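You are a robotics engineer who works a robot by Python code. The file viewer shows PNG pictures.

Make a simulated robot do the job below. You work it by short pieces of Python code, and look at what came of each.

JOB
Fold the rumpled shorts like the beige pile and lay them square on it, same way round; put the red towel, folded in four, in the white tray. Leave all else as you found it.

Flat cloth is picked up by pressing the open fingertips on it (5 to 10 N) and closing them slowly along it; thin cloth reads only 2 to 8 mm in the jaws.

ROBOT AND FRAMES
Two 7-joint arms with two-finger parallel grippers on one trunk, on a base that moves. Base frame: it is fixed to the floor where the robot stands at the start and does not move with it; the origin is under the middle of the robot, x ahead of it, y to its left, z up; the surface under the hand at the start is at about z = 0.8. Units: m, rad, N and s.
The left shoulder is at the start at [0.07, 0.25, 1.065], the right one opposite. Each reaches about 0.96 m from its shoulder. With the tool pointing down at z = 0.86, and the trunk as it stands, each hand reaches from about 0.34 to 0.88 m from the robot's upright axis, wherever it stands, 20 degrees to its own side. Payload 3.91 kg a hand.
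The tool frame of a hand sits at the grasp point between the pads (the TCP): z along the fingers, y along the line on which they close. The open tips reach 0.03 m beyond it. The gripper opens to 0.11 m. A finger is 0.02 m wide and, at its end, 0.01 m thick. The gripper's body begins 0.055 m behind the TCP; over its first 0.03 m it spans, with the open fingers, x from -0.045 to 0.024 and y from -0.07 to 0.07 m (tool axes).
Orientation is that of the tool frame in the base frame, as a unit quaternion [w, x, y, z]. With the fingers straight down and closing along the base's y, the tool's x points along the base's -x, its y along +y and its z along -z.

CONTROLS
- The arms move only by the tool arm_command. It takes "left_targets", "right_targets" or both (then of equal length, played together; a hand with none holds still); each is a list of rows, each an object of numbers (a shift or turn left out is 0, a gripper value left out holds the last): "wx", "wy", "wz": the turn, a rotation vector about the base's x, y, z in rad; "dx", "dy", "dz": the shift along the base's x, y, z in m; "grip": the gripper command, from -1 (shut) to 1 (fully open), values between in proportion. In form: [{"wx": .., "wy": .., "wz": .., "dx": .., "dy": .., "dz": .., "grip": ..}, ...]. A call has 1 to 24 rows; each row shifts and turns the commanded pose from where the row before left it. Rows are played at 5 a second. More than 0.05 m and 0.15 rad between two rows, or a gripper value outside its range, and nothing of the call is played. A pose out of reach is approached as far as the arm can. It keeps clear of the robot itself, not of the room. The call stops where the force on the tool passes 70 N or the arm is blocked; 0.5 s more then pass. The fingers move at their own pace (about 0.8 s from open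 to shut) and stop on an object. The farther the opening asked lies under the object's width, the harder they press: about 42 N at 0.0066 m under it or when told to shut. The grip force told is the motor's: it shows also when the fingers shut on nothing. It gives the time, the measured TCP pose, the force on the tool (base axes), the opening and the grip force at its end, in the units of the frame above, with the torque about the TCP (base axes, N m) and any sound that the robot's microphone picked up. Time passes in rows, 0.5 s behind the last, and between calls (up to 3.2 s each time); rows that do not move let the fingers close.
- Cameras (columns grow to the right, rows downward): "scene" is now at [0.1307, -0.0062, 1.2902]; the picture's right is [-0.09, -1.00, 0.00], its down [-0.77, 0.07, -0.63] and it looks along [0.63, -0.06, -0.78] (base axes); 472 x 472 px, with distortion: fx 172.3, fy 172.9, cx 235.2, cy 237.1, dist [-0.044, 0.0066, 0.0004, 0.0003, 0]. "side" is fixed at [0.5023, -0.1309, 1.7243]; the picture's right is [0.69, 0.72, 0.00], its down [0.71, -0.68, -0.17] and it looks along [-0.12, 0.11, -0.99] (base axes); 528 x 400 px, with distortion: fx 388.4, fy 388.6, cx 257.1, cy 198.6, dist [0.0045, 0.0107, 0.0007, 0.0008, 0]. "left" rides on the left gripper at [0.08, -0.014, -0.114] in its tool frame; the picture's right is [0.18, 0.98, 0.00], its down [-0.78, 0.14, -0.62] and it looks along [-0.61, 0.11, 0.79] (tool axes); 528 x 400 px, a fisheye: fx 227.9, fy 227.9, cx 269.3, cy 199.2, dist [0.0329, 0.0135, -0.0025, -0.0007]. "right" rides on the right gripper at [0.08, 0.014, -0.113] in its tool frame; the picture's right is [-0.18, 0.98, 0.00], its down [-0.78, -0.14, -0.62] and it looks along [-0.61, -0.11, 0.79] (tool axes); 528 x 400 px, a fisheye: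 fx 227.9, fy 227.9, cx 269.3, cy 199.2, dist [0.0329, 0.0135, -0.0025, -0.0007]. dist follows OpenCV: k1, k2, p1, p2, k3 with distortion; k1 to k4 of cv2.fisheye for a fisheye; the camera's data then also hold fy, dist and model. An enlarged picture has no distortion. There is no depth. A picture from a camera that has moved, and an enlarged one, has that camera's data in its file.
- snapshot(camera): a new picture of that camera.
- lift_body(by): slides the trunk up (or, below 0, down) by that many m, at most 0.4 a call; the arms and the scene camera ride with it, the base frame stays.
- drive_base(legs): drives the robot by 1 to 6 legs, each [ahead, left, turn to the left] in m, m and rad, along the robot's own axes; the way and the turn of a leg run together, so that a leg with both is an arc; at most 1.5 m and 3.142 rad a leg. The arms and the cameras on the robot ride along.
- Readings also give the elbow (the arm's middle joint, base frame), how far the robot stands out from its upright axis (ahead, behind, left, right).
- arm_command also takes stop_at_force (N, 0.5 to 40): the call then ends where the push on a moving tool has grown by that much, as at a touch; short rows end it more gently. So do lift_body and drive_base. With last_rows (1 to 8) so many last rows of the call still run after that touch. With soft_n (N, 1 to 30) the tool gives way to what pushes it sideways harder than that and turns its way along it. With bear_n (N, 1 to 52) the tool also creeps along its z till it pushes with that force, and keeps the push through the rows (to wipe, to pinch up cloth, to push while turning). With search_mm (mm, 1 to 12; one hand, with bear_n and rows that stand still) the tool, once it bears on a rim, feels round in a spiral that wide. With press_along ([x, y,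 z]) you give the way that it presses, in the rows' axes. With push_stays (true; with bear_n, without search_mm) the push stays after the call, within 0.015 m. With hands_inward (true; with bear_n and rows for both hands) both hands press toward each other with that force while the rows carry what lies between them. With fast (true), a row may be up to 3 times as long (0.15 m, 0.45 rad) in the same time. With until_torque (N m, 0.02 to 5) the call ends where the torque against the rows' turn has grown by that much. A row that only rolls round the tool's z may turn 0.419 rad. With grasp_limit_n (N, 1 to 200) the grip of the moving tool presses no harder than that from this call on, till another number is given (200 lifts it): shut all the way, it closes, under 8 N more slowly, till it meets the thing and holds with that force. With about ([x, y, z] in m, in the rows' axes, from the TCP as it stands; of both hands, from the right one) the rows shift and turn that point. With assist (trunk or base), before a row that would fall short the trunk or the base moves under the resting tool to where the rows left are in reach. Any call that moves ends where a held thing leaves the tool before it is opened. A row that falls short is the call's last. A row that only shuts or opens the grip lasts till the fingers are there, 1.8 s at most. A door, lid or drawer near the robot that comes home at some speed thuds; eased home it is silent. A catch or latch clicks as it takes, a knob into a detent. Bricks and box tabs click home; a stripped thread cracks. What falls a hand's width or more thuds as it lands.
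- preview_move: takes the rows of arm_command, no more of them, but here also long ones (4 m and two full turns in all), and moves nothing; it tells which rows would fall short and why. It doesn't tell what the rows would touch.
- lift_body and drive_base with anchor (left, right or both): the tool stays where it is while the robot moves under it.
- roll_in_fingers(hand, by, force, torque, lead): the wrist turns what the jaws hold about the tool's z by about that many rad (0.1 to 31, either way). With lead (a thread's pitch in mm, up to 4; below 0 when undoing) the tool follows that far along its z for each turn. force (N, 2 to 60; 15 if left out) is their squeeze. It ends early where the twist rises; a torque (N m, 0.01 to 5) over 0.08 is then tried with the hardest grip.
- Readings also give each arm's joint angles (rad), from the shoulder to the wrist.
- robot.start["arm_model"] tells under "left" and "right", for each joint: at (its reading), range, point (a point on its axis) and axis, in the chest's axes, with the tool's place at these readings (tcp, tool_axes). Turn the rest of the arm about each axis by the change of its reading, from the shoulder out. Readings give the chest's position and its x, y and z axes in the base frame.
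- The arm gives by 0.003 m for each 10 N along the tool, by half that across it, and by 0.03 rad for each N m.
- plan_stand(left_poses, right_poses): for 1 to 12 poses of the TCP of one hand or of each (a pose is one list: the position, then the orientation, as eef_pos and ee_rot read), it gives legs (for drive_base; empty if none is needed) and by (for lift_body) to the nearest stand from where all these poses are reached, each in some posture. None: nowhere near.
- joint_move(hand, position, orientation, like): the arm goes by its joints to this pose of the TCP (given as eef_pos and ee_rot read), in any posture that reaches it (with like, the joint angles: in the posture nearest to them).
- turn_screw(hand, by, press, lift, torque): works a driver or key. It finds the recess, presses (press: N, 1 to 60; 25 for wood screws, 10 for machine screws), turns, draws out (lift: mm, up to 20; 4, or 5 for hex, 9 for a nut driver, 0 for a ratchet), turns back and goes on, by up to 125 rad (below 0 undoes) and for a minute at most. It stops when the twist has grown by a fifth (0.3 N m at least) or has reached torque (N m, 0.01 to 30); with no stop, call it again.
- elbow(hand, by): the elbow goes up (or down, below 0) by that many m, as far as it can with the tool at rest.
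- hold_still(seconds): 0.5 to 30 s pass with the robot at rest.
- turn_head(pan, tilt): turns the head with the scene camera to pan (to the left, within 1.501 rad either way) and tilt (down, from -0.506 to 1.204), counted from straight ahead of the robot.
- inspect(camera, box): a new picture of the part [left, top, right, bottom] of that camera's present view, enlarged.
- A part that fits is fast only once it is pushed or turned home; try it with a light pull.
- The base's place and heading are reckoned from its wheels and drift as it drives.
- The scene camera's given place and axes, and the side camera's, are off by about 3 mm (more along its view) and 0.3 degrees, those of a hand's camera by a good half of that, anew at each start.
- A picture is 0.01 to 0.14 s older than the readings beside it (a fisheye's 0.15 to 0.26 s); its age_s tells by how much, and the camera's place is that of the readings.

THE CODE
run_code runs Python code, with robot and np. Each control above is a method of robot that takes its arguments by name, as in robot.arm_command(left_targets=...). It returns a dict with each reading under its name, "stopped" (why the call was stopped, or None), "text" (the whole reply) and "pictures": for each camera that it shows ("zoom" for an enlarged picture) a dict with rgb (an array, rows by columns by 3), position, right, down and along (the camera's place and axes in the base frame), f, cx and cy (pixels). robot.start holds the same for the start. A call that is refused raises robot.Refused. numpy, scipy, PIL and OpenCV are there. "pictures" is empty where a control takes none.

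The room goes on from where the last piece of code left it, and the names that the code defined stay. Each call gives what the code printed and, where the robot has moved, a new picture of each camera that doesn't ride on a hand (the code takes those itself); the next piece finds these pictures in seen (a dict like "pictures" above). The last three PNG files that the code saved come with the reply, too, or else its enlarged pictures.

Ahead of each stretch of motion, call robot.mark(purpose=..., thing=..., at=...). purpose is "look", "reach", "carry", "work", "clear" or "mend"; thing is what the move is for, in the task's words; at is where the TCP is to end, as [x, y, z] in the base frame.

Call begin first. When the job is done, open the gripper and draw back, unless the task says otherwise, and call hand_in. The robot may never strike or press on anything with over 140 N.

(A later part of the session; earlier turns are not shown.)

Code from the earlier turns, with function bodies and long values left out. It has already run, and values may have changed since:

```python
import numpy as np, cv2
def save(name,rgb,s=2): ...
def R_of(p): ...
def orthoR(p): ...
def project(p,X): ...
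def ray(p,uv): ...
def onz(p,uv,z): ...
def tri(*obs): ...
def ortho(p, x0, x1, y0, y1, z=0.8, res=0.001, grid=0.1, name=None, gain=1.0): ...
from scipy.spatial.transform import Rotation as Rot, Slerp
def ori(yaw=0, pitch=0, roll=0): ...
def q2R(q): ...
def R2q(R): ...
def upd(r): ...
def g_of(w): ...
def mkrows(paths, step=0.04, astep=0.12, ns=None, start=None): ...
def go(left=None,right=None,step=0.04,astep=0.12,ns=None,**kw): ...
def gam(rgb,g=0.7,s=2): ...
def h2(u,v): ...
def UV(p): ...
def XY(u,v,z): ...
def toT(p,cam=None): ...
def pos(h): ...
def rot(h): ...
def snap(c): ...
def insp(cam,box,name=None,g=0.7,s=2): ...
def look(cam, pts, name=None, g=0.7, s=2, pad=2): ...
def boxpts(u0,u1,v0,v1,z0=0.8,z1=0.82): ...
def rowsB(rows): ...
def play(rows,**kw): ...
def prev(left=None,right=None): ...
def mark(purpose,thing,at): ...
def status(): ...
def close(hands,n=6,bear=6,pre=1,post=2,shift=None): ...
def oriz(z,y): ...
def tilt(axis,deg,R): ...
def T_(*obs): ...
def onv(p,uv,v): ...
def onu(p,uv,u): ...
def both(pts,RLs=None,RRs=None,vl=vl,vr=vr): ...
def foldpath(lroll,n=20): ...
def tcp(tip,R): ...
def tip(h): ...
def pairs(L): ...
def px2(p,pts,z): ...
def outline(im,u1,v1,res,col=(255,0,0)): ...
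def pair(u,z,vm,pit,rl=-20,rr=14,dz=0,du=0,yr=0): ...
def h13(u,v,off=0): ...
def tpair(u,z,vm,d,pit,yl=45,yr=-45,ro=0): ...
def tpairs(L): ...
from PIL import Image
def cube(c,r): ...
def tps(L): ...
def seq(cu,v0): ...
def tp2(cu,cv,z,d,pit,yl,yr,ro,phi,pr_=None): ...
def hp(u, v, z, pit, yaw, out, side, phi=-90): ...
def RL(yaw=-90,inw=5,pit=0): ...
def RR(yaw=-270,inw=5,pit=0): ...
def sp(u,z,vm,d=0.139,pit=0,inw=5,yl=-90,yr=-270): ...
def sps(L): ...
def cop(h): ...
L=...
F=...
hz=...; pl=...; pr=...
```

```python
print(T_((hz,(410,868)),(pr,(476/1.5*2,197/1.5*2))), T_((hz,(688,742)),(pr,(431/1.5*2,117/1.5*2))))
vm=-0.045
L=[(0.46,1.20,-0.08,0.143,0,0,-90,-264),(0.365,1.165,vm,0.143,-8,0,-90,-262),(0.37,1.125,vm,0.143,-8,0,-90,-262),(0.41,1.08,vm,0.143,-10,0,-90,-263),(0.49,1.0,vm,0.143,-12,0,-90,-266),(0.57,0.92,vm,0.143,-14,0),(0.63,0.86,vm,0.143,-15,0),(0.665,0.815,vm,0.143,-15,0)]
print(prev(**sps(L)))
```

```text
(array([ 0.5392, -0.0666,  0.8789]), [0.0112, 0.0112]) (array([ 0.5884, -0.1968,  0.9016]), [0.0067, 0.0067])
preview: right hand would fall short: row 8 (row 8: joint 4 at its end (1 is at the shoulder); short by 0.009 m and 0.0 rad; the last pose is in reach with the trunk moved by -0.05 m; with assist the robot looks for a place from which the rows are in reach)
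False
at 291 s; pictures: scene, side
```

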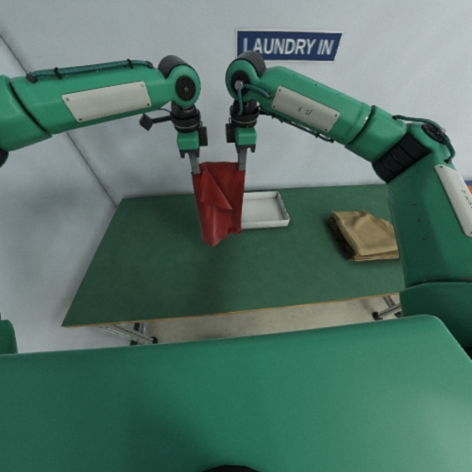

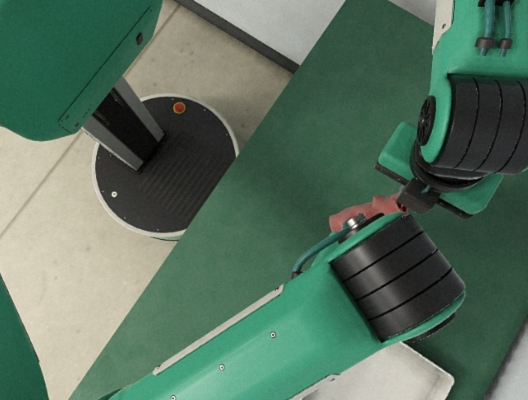

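```python
vm=-0.045
L=[(0.47,1.17,-0.08,0.143,0,0,-90,-264),(0.375,1.16,vm,0.143,-6,0,-90,-262),(0.38,1.12,vm,0.143,-8,0,-90,-262),(0.42,1.075,vm,0.143,-10,0,-90,-263),(0.495,1.0,vm,0.143,-12,0,-90,-266),(0.575,0.92,vm,0.143,-14,0),(0.635,0.86,vm,0.143,-15,0),(0.668,0.822,vm,0.143,-15,0)]
Ls=[(a[0],a[1]+0.055)+tuple(a[2:]) for a in L]
ok=prev(**sps(Ls))
if ok:
    mark('mend','red towel: lay the strip back down to put its slipped corner right',sps(L)['left'][-1][0])
    upd(robot.lift_body(by=-0.055))
    status()
    if prev(**sps(L)):
        go(**sps(L),step=0.028)
        status()
        hz=look('scene',boxpts(0.3,0.72,-0.16,0.07,0.8,0.85),'a.png',0.6)
        sz=look('side',boxpts(0.3,0.72,-0.16,0.07,0.8,0.85),'b.png',0.7)
        pl=snap('left'); pr=snap('right')
        Image.fromarray(np.vstack([gam(pl['rgb'],0.7,1.5),gam(pr['rgb'],0.7,1.5)])).save('c.png')
```

```text
preview: every row is in reach
t 292.7 stopped: None
left [ 0.5753 -0.0464  1.1905] z [ 0.15 -0.   -0.99] y [0.99 0.   0.15] F [0.9 0.6 0.8] w 0.0032 gf 12.3 q [ 1.96  0.42 -1.69  1.57  1.79 -1.56 -0.43] elb [0.37 0.28 1.36]
right [ 0.576  -0.1897  1.1901] z [ 0.13  0.   -0.99] y [-0.99 -0.03 -0.13] F [ 0.4  0.7 -1. ] w 0.0076 gf 39.4 q [ 1.74  0.42 -1.38  1.56 -1.54  1.77  2.68] elb [ 0.39 -0.51  1.28]
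preview: every row is in reach
note: ["left joints allow a turn about the tool's z of: [1.92, -4.014]", "right joints allow a turn about the tool's z of: [0.873, -2.967]"]
t 300.0 stopped: None
left [0.6752 0.0264 0.8511] z [-0.26 -0.   -0.97] y [ 0.97  0.   -0.26] F [0.8 0.8 0.8] w 0.0034 gf 12.5 q [ 1.41  0.22 -1.81  0.78  1.79 -1.48 -1.02] elb [0.41 0.2  1.15]
right [ 0.6782 -0.1155  0.8504] z [-0.26 -0.   -0.97] y [-0.97  0.    0.26] F [ 0.1  0.7 -1. ] w 0.0074 gf 38.6 q [ 1.37 -0.15 -1.8   0.39 -1.33  1.53  2.1 ] elb [ 0.41 -0.29  1.13]
at 300 s; pictures: scene, side, a.png, b.png, c.png
```

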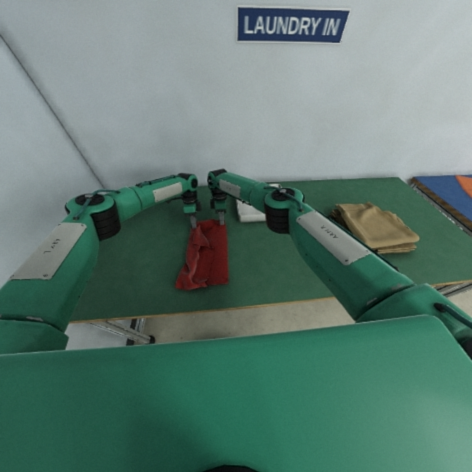

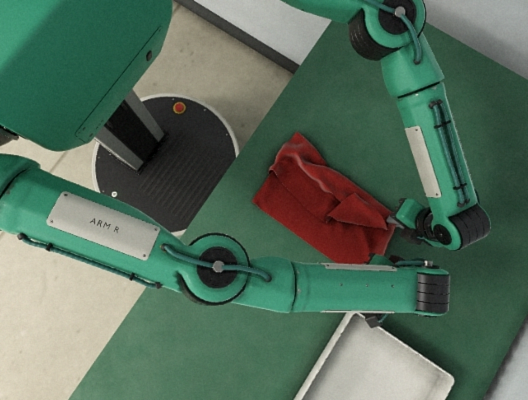

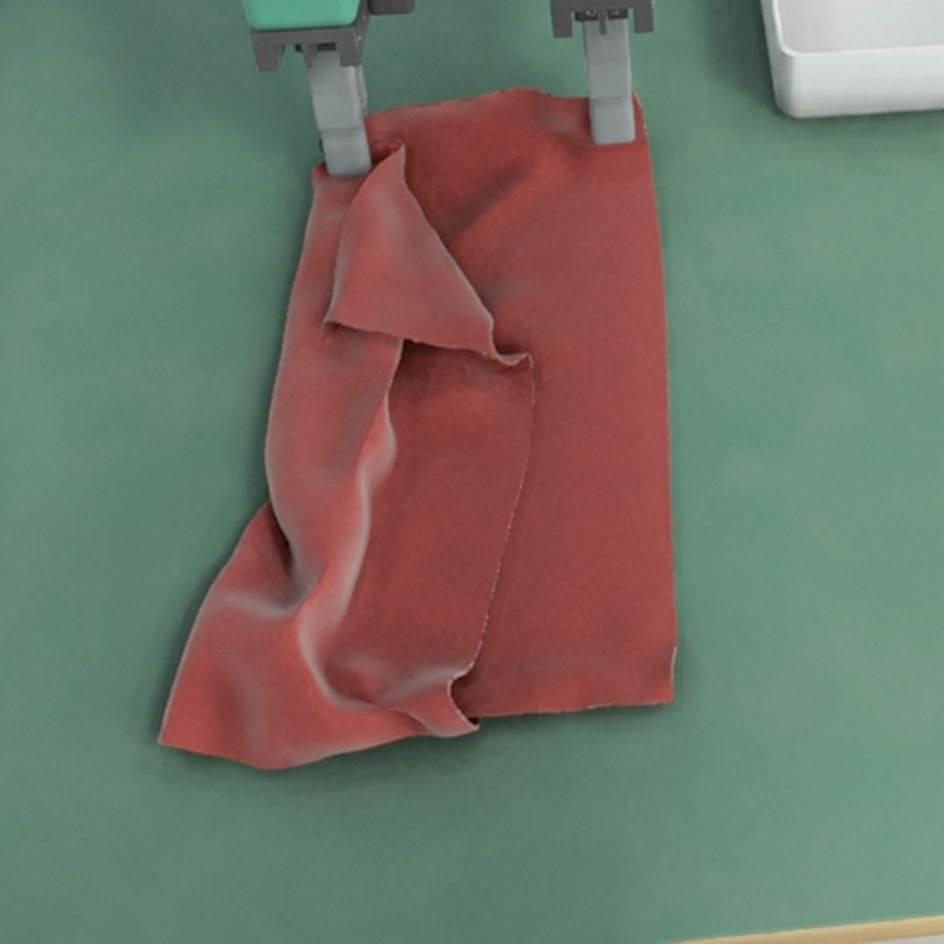

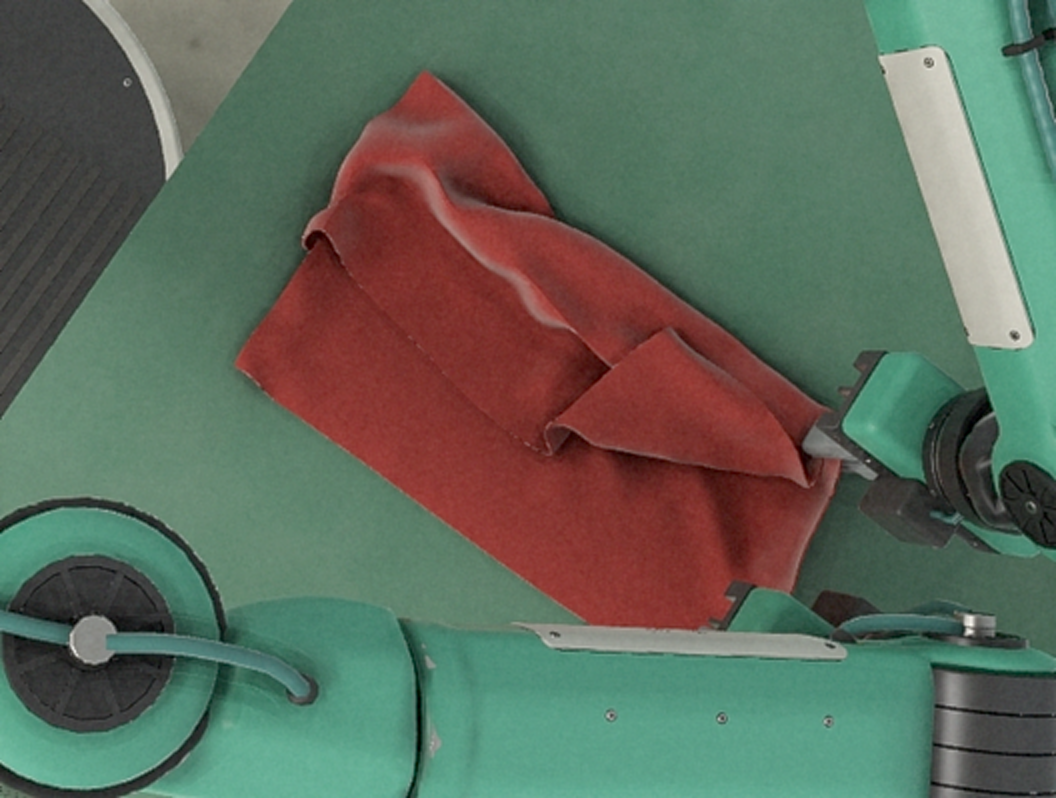

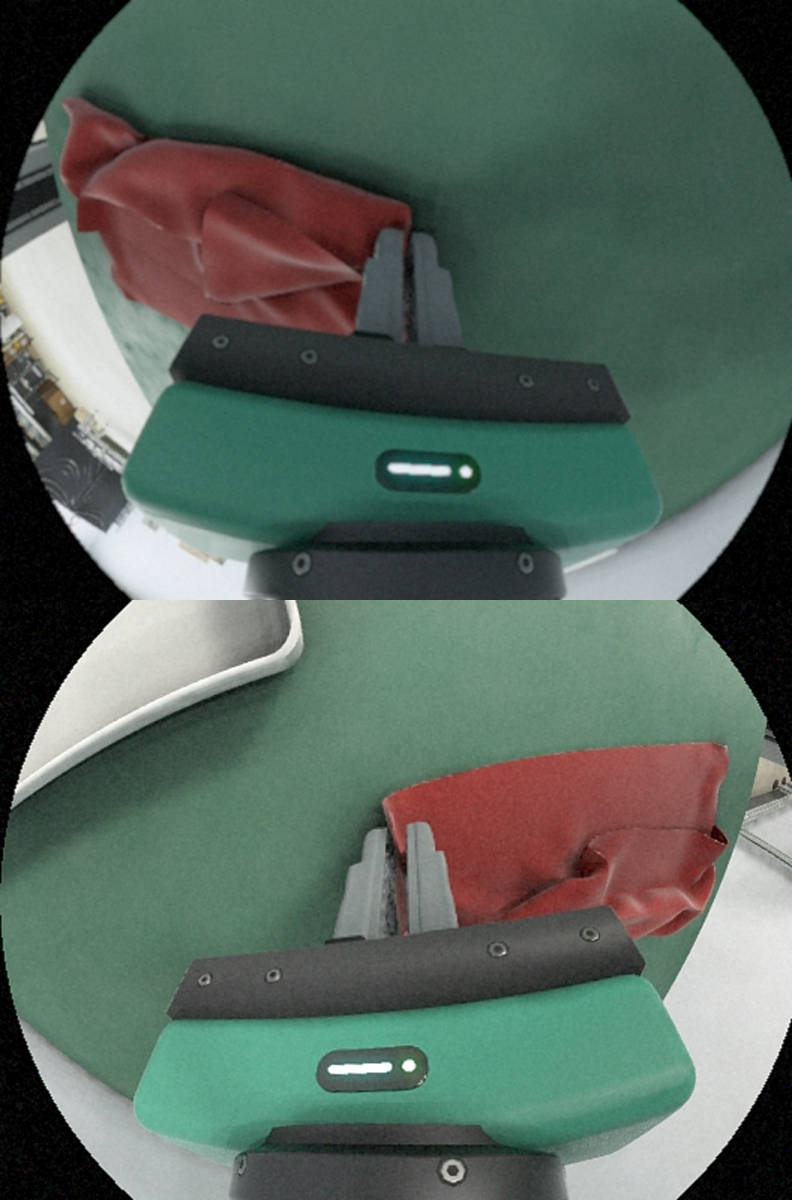

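```python
print('far corner',T_((hz,(327,321)),(sz,(668,328))), T_((hz,(327,321)),(pl,(207/1.5*2,210/1.5*2))))
print('near corner',T_((hz,(478,728)),(sz,(303,243))), T_((hz,(478,728)),(pr,(722/1.5*2,228/1.5*2))))
print('hinge',T_((hz,(530,357)),(sz,(548,455))), T_((hz,(403,147)),(sz,(808,487))))
print('T corners',onz(hz,[h2(673,703),h2(160,742),h2(648,140),h2(665,400)],0.802),onz(sz,[h2(237,367),h2(428,71)],0.802))
a=look('scene',boxpts(0.52,0.66,-0.07,0.05,0.8,0.84),'a.png',0.6)
b=look('scene',boxpts(0.32,0.42,-0.10,0.0,0.8,0.83),'b.png',0.6)
c=insp('left',[100,100,260,230],'c.png',0.6)
```

```text
far corner (array([0.5593, 0.0285, 0.8294]), [0.0008, 0.0008]) (array([0.5564, 0.026 , 0.8335]), [0.0009, 0.0009])
near corner (array([ 0.3628, -0.0403,  0.8109]), [0.0008, 0.0008]) (array([ 0.36  , -0.0452,  0.8132]), [0.0039, 0.0039])
hinge (array([ 0.5436, -0.064 ,  0.8106]), [0.0, 0.0]) (array([ 0.6696, -0.0026,  0.8262]), [0.0002, 0.0002])
T corners [[ 0.36990875 -0.11954345  0.802     ]
 [ 0.37228956  0.08769395  0.802     ]
 [ 0.68574906 -0.12725051  0.802     ]
 [ 0.51938256 -0.12573307  0.802     ]] [[ 0.37088833 -0.11871047  0.802     ]
 [ 0.36530118  0.0894679   0.802     ]]
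at 300 s; pictures: a.png, b.png, c.png
```

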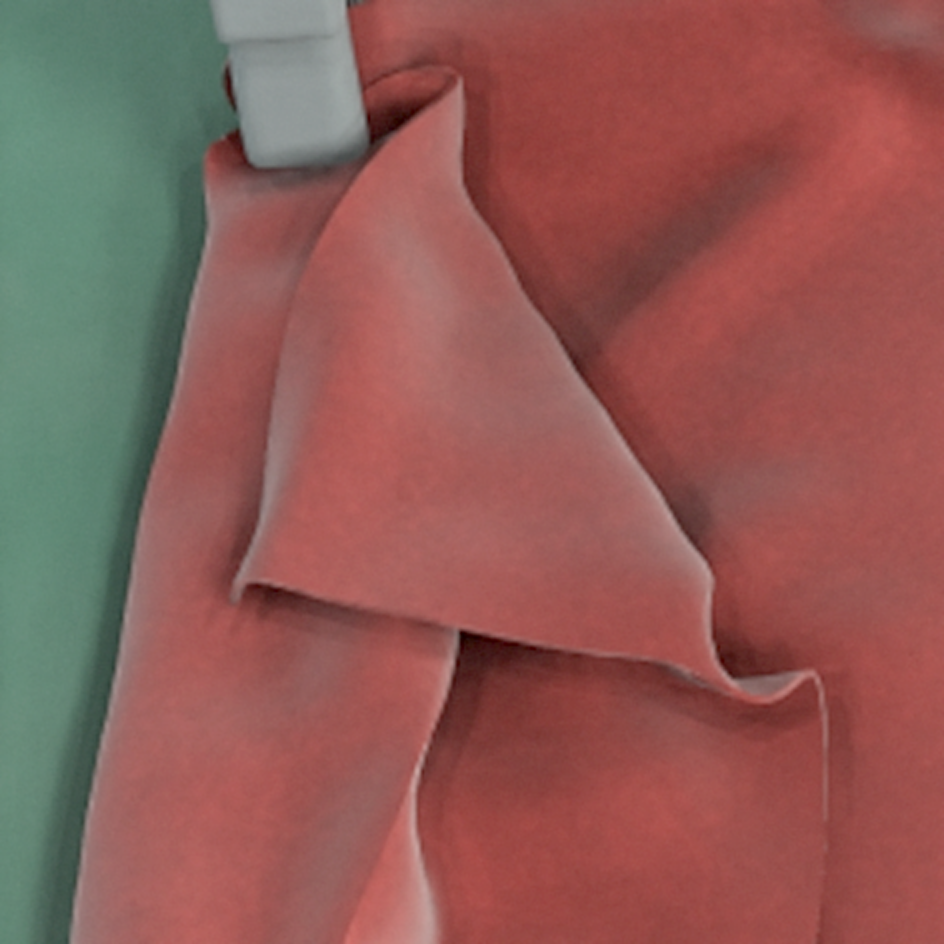

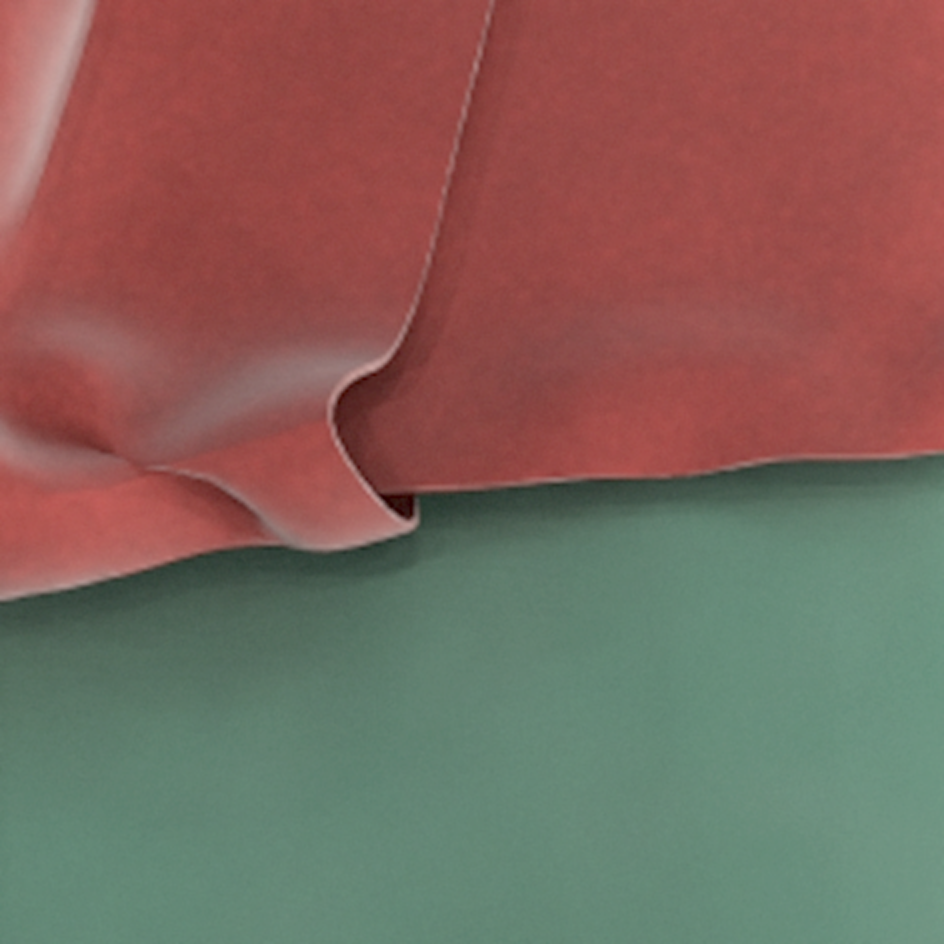

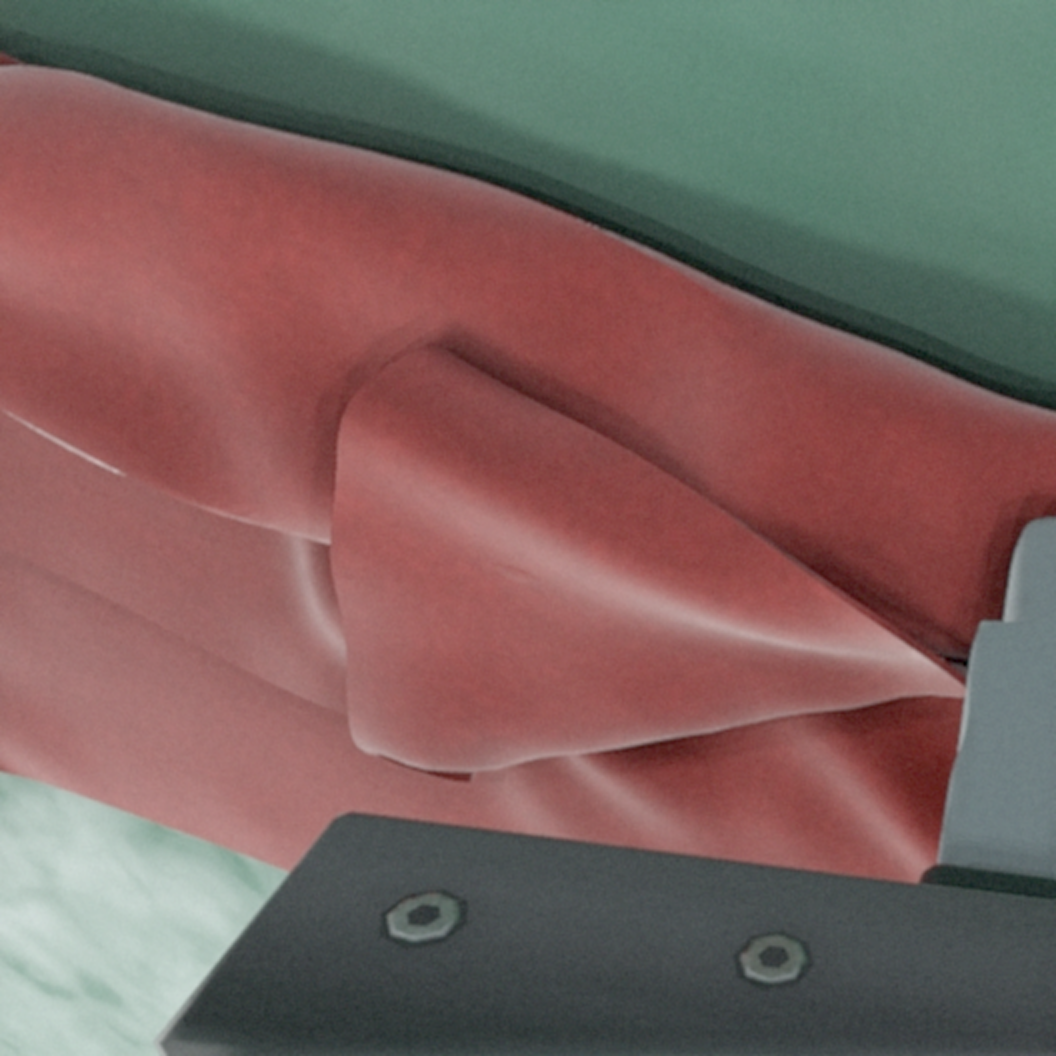

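```python
g=g_of(0.032)
R40=RL(-90,0,40); ax=R40.as_matrix()[:,2]
tgt=np.array([0.578,0.013,0.826])
R0_=rot('left')
Ll=[(pos('left')+[0.004,0,0.002],R0_,g_of(0.016)),(pos('left')+[0.018,0.003,0.025],R0_,g_of(0.024)),(tcp([0.645,0.035,0.885],RL(-90,0,8)),RL(-90,0,8),g),(tcp([0.57,0.02,0.885],RL(-90,0,32)),RL(-90,0,32),g),(tcp(tgt-ax*0.04,R40),R40,g)]
Rf=ori(-180)
after=[(tcp(tgt,R40),R40,None),(tcp([0.61,0.0,0.89],RL(-120,0,22)),RL(-120,0,22),None),(tcp([0.66,-0.03,0.90],RL(-160,0,8)),RL(-160,0,8),None),(tcp([0.68,-0.04,0.88],Rf),Rf,None)]
print(prev(left=Ll+after))
if prev(left=Ll):
    mark('mend','red towel: its flipped corner',Ll[-1][0])
    go(left=Ll,step=0.03,astep=0.14)
    status()
    a=insp('left',[180,90,360,220],'a.png',0.6)
    sz=look('side',boxpts(0.5,0.72,-0.14,0.07,0.8,0.86),'b.png',0.7)
    hz=look('scene',boxpts(0.5,0.72,-0.14,0.07,0.8,0.86),'c.png',0.6)
    print(project(a,np.array([[0.557,0.013,0.83],[0.559,0.028,0.83],tgt,tip('left')]))*2)
```

```text
preview: left hand would fall short: row 9 (row 9: the arm would meet the other arm; short by 0.027 m and 0.314 rad; the last pose is in reach with the trunk moved by -0.15 m; with assist the robot looks for a place from which the rows are in reach)
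False
preview: every row is in reach
note: ["left joints allow a turn about the tool's z of: [3.665, -4.363]"]
t 302.5 stopped: None
left [0.5327 0.0137 0.8795] z [ 0.65  0.   -0.76] y [0.76 0.   0.65] F [1.1 0.5 1.2] w 0.0324 gf 0.0 q [ 1.53  0.59 -2.07  2.03  0.53 -1.2   0.26] elb [0.37 0.34 1.19]
right [ 0.6782 -0.1153  0.8502] z [-0.26 -0.   -0.97] y [-0.97  0.    0.26] F [ 0.3  0.6 -0.3] w 0.0074 gf 38.3 q [ 1.37 -0.15 -1.81  0.4  -1.33  1.53  2.1 ] elb [ 0.41 -0.29  1.13]
[[433.34677127 536.90991855]
 [457.97364504 442.04049568]
 [519.77382962 506.0550823 ]
 [519.74998032 622.78602816]]
at 302 s; pictures: scene, side, a.png, b.png, c.png
```

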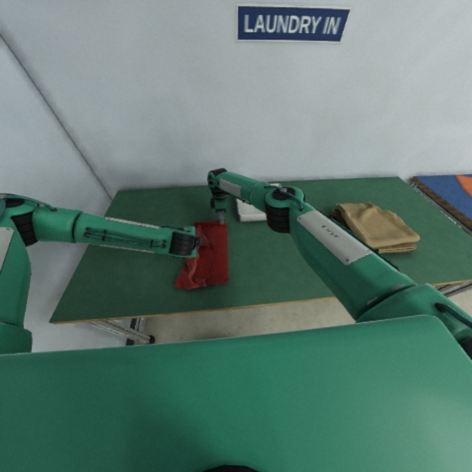

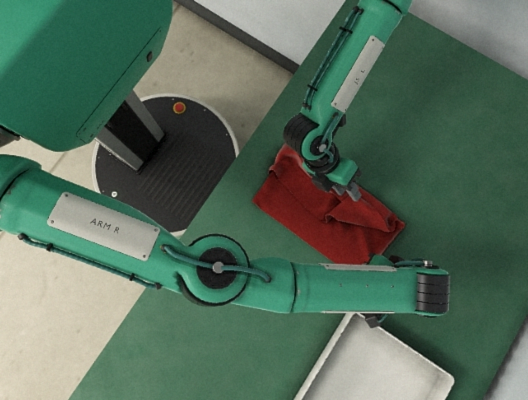

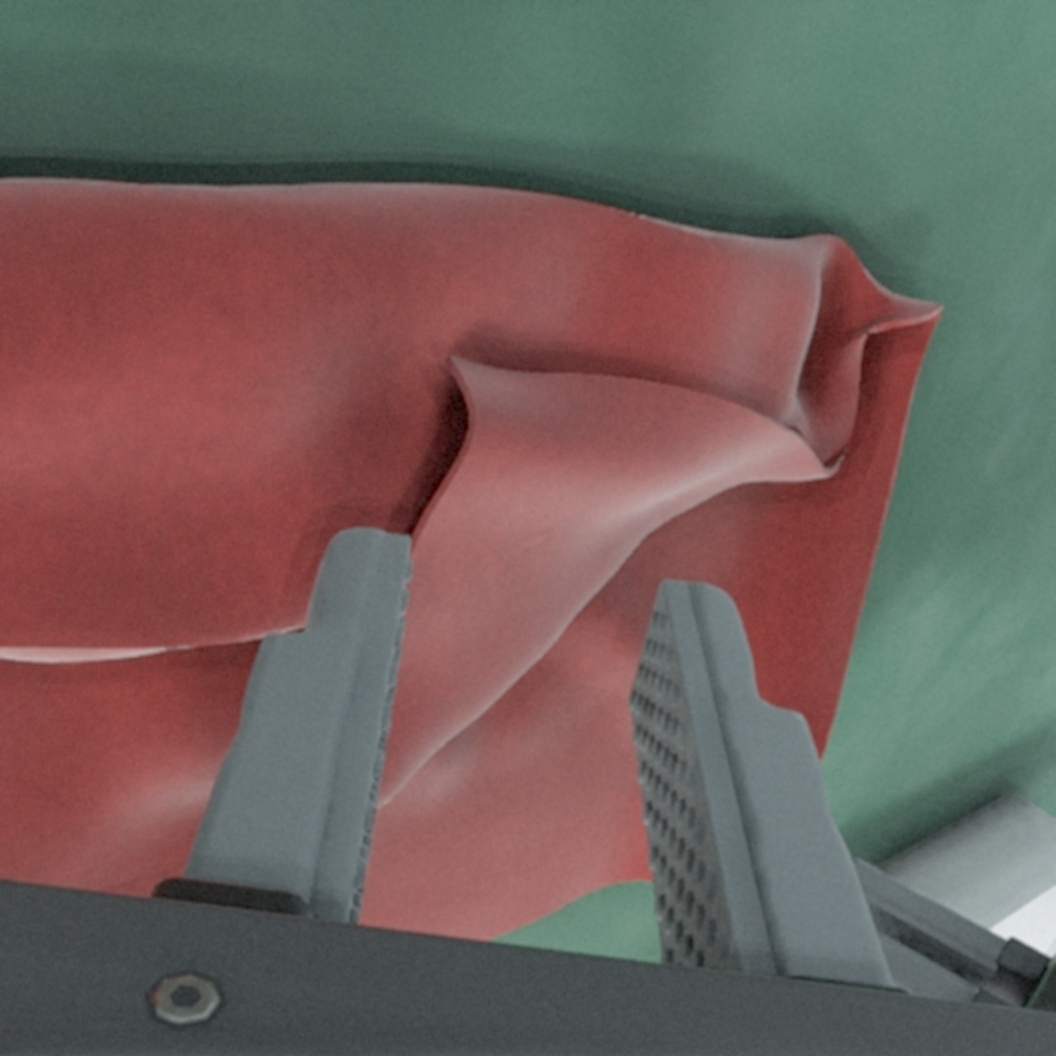

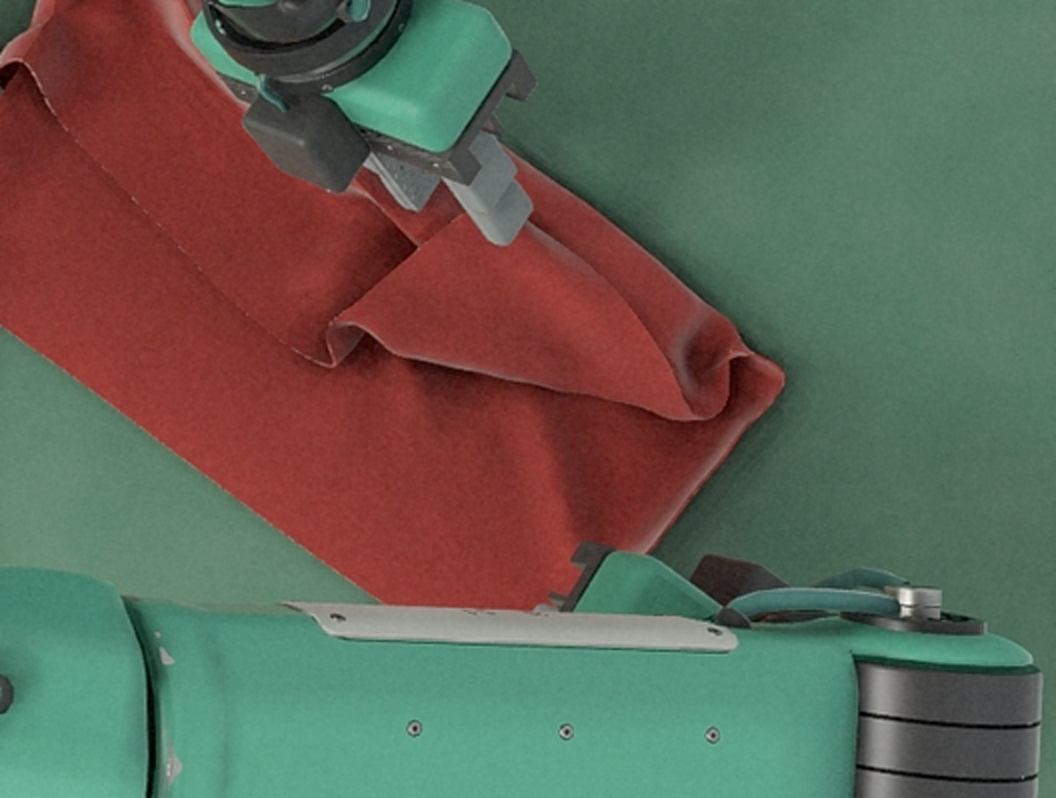

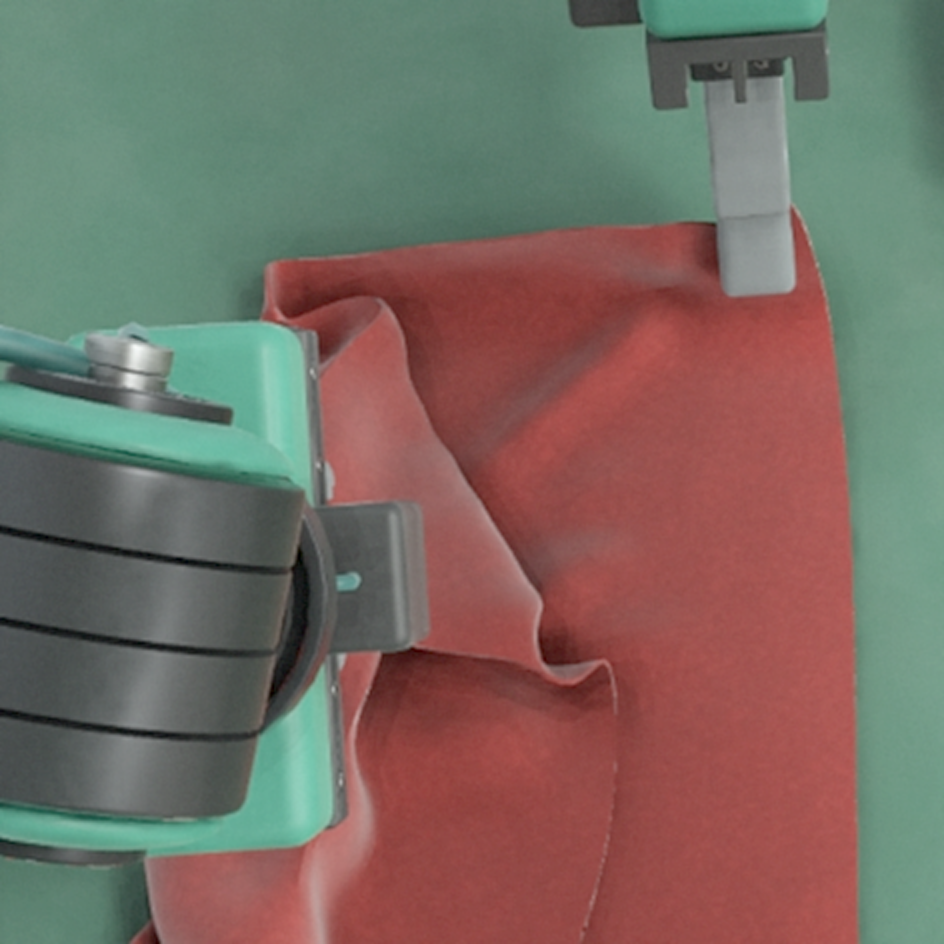

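```python
yv=R40.as_matrix()[:,1]
t2=tgt+[0,0.004,0]-yv*0.004
go(left=[(tcp(t2-ax*0.022,R40),R40,None),(tcp(t2,R40),R40,None)],step=0.011)
a=insp('left',[180,90,360,220],'a.png',0.6)
mark('mend','red towel: grip its flipped corner',pos('left'))
close(['left'],n=4,bear=0,pre=0,post=2,shift={'left':yv*0.005})
status()
go(left=[(pos('left')+[0.006,-0.002,0.028],None,None)],step=0.014)
status()
b=insp('left',[180,90,360,220],'b.png',0.6)
sz=look('side',boxpts(0.5,0.72,-0.14,0.07,0.8,0.86),'c.png',0.7)
```

```text
note: ["left joints allow a turn about the tool's z of: [3.665, -4.363]"]
note: ["left joints allow a turn about the tool's z of: [3.665, -4.363]"]
t 305.0 stopped: None
left [0.5605 0.0164 0.8494] z [ 0.64  0.   -0.77] y [0.77 0.   0.64] F [1.1 0.8 0.8] w 0.0 gf 32.5 q [ 1.49  0.56 -2.08  1.9   0.51 -1.12  0.24] elb [0.37 0.33 1.18]
right [ 0.6784 -0.1154  0.85  ] z [-0.26 -0.   -0.97] y [-0.97  0.    0.26] F [ 0.6  0.9 -0.6] w 0.0074 gf 38.1 q [ 1.37 -0.16 -1.81  0.38 -1.33  1.52  2.1 ] elb [ 0.41 -0.28  1.13]
note: ["left joints allow a turn about the tool's z of: [3.665, -4.363]"]
t 306.1 stopped: None
left [0.5656 0.0151 0.8773] z [ 0.64  0.   -0.77] y [0.77 0.   0.64] F [1.1 0.6 1.1] w 0.0 gf 32.3 q [ 1.53  0.57 -2.06  1.93  0.57 -1.13  0.2 ] elb [0.37 0.34 1.19]
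right [ 0.6785 -0.1155  0.8499] z [-0.26 -0.   -0.97] y [-0.97  0.    0.26] F [ 0.7  0.8 -0.6] w 0.0074 gf 38.2 q [ 1.37 -0.16 -1.81  0.38 -1.33  1.52  2.1 ] elb [ 0.41 -0.28  1.13]
at 306 s; pictures: scene, side, a.png, b.png, c.png
```

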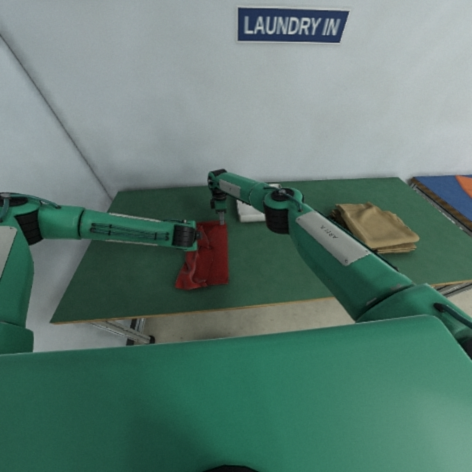

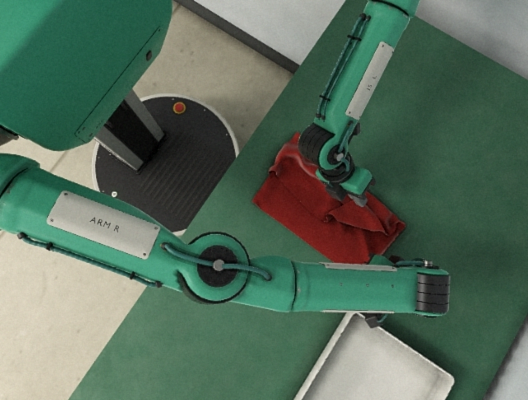

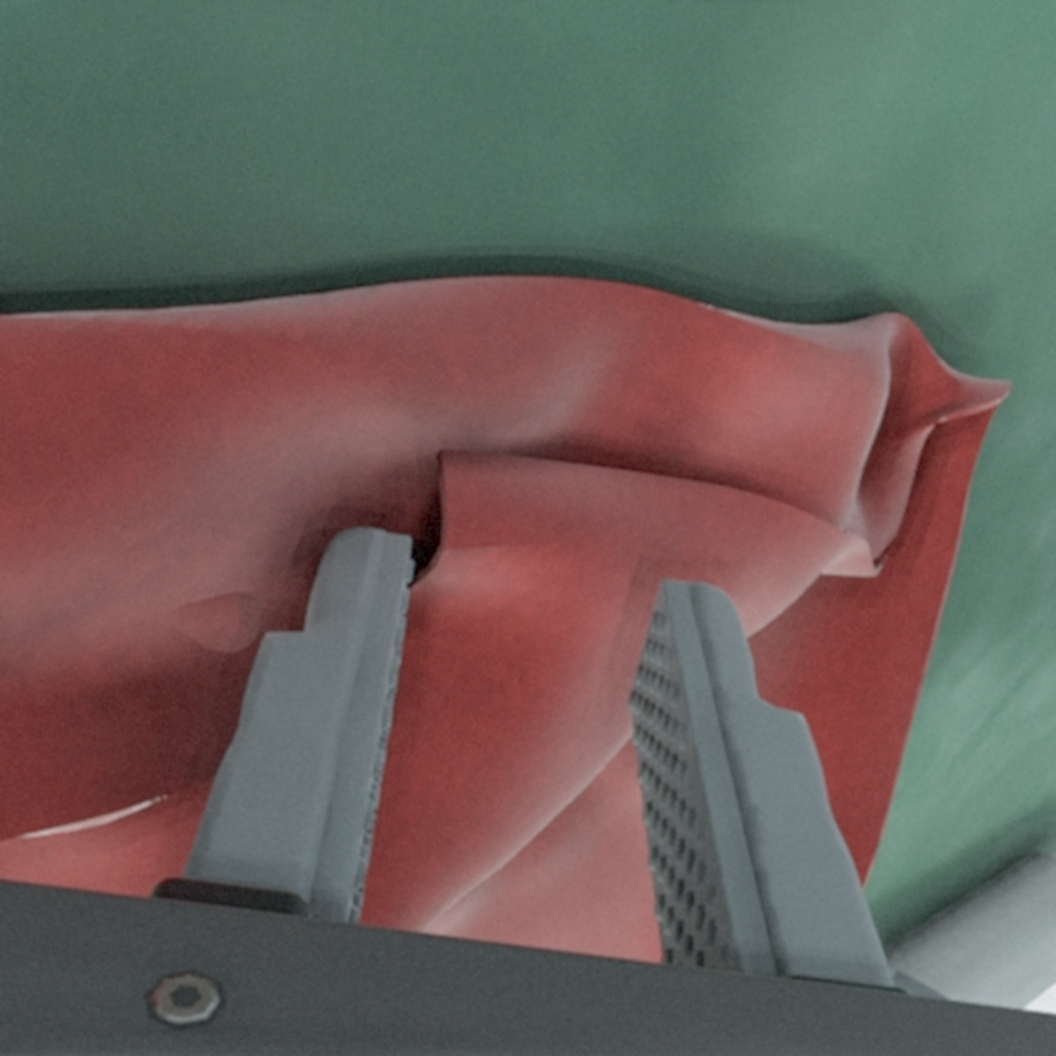

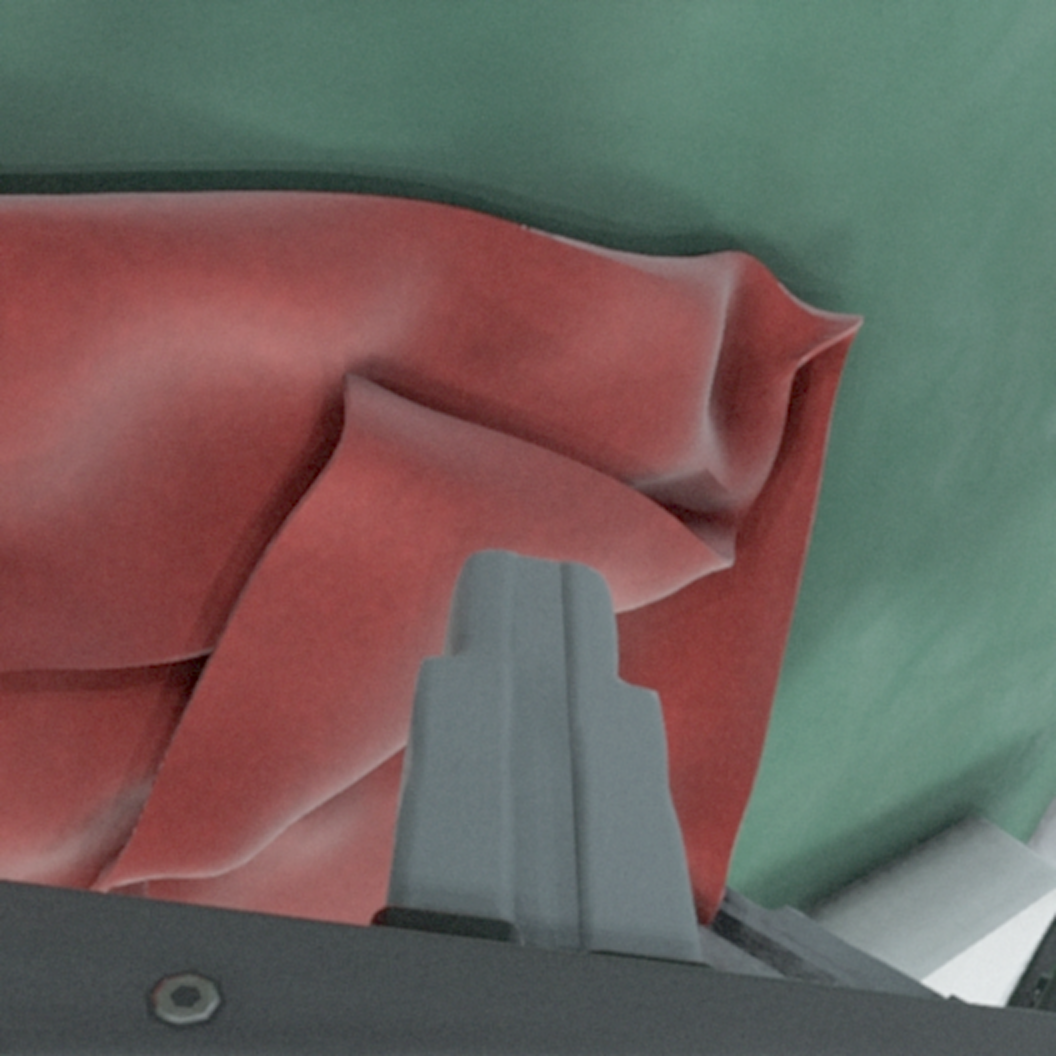

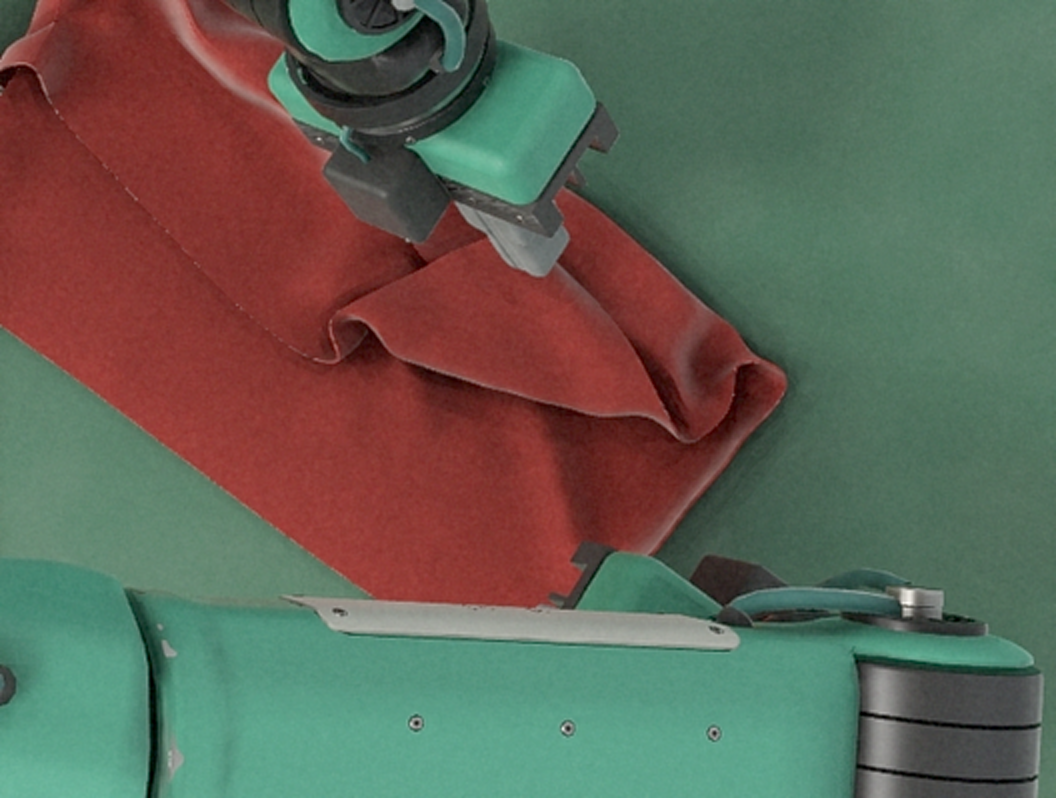

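```python
print(T_((b,(210,652)),(sz,(425,263))), T_((b,(100,890)),(sz,(333,316))), T_((b,(732,565)),(sz,(686,441))))
hz=look('scene',boxpts(0.5,0.66,-0.1,0.05,0.8,0.85),'a.png',0.6)
for z in (0.81,0.82,0.83): print(z,onz(b,[h2(348,375),h2(285,520),h2(210,652),h2(160,770)],z).round(3).tolist())
for z in (0.81,0.82,0.83): print(z,onz(sz,[h2(485,238),h2(425,263),h2(370,292)],z).round(3).tolist())
```

```text
(array([ 0.5553, -0.0055,  0.8163]), [0.0031, 0.0031]) (array([ 0.5359, -0.0456,  0.817 ]), [0.0031, 0.0031]) (array([ 0.6772, -0.0106,  0.8211]), [0.0005, 0.0005])
0.81 [[0.583, 0.034, 0.81], [0.574, 0.012, 0.81], [0.562, -0.009, 0.81], [0.553, -0.03, 0.81]]
0.82 [[0.576, 0.038, 0.82], [0.568, 0.018, 0.82], [0.556, -0.002, 0.82], [0.548, -0.021, 0.82]]
0.83 [[0.569, 0.042, 0.83], [0.561, 0.023, 0.83], [0.551, 0.005, 0.83], [0.543, -0.013, 0.83]]
0.81 [[0.568, 0.017, 0.81], [0.553, -0.005, 0.81], [0.541, -0.028, 0.81]]
0.82 [[0.567, 0.015, 0.82], [0.552, -0.008, 0.82], [0.54, -0.03, 0.82]]
0.83 [[0.566, 0.012, 0.83], [0.551, -0.01, 0.83], [0.539, -0.033, 0.83]]
at 306 s; pictures: a.png
```

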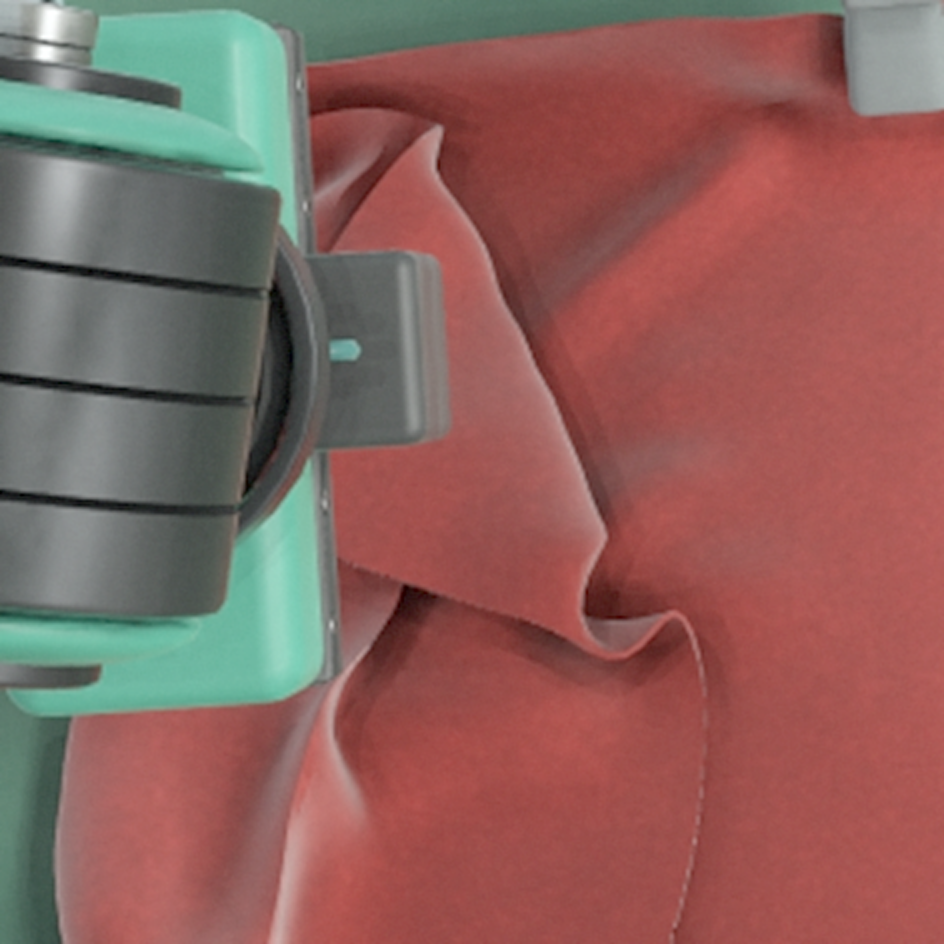

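```python
Rs=Rot.from_euler('z',-12,degrees=True)*RL(-90,0,46); yv=Rs.as_matrix()[:,1]; g=g_of(0.04)
def low(p): return (tcp(np.array(p)+yv*0.02,Rs),Rs,g)
Ll=[low([0.538,-0.008,0.835]),low([0.533,-0.019,0.8125]),low([0.553,-0.022,0.812]),low([0.568,-0.022,0.818])]
if prev(left=Ll):
    mark('mend','red towel: scoop under its flipped corner',Ll[-1][0])
    go(left=Ll,step=0.012)
    status()
    a=insp('left',[180,90,360,220],'a.png',0.6)
    sz=look('side',boxpts(0.5,0.72,-0.14,0.07,0.8,0.86),'b.png',0.7)
    pr=snap('right'); Image.fromarray(gam(pr['rgb'],0.7,2)).save('c.png')
```

```text
preview: every row is in reach
note: ["left joints allow a turn about the tool's z of: [3.665, -4.538]"]
t 308.6 stopped: None
left [ 0.5611 -0.0203  0.8536] z [ 0.7  -0.15 -0.69] y [ 0.68 -0.15  0.72] F [1.  0.8 1.2] w 0.04 gf 0.0 q [ 1.48  0.54 -2.1   1.91  0.33 -1.02  0.19] elb [0.37 0.32 1.17]
right [ 0.6785 -0.1156  0.85  ] z [-0.26 -0.   -0.97] y [-0.97  0.    0.26] F [ 0.6  0.9 -0.5] w 0.0074 gf 38.2 q [ 1.37 -0.16 -1.81  0.38 -1.33  1.53  2.1 ] elb [ 0.41 -0.28  1.13]
at 309 s; pictures: scene, side, a.png, b.png, c.png
```

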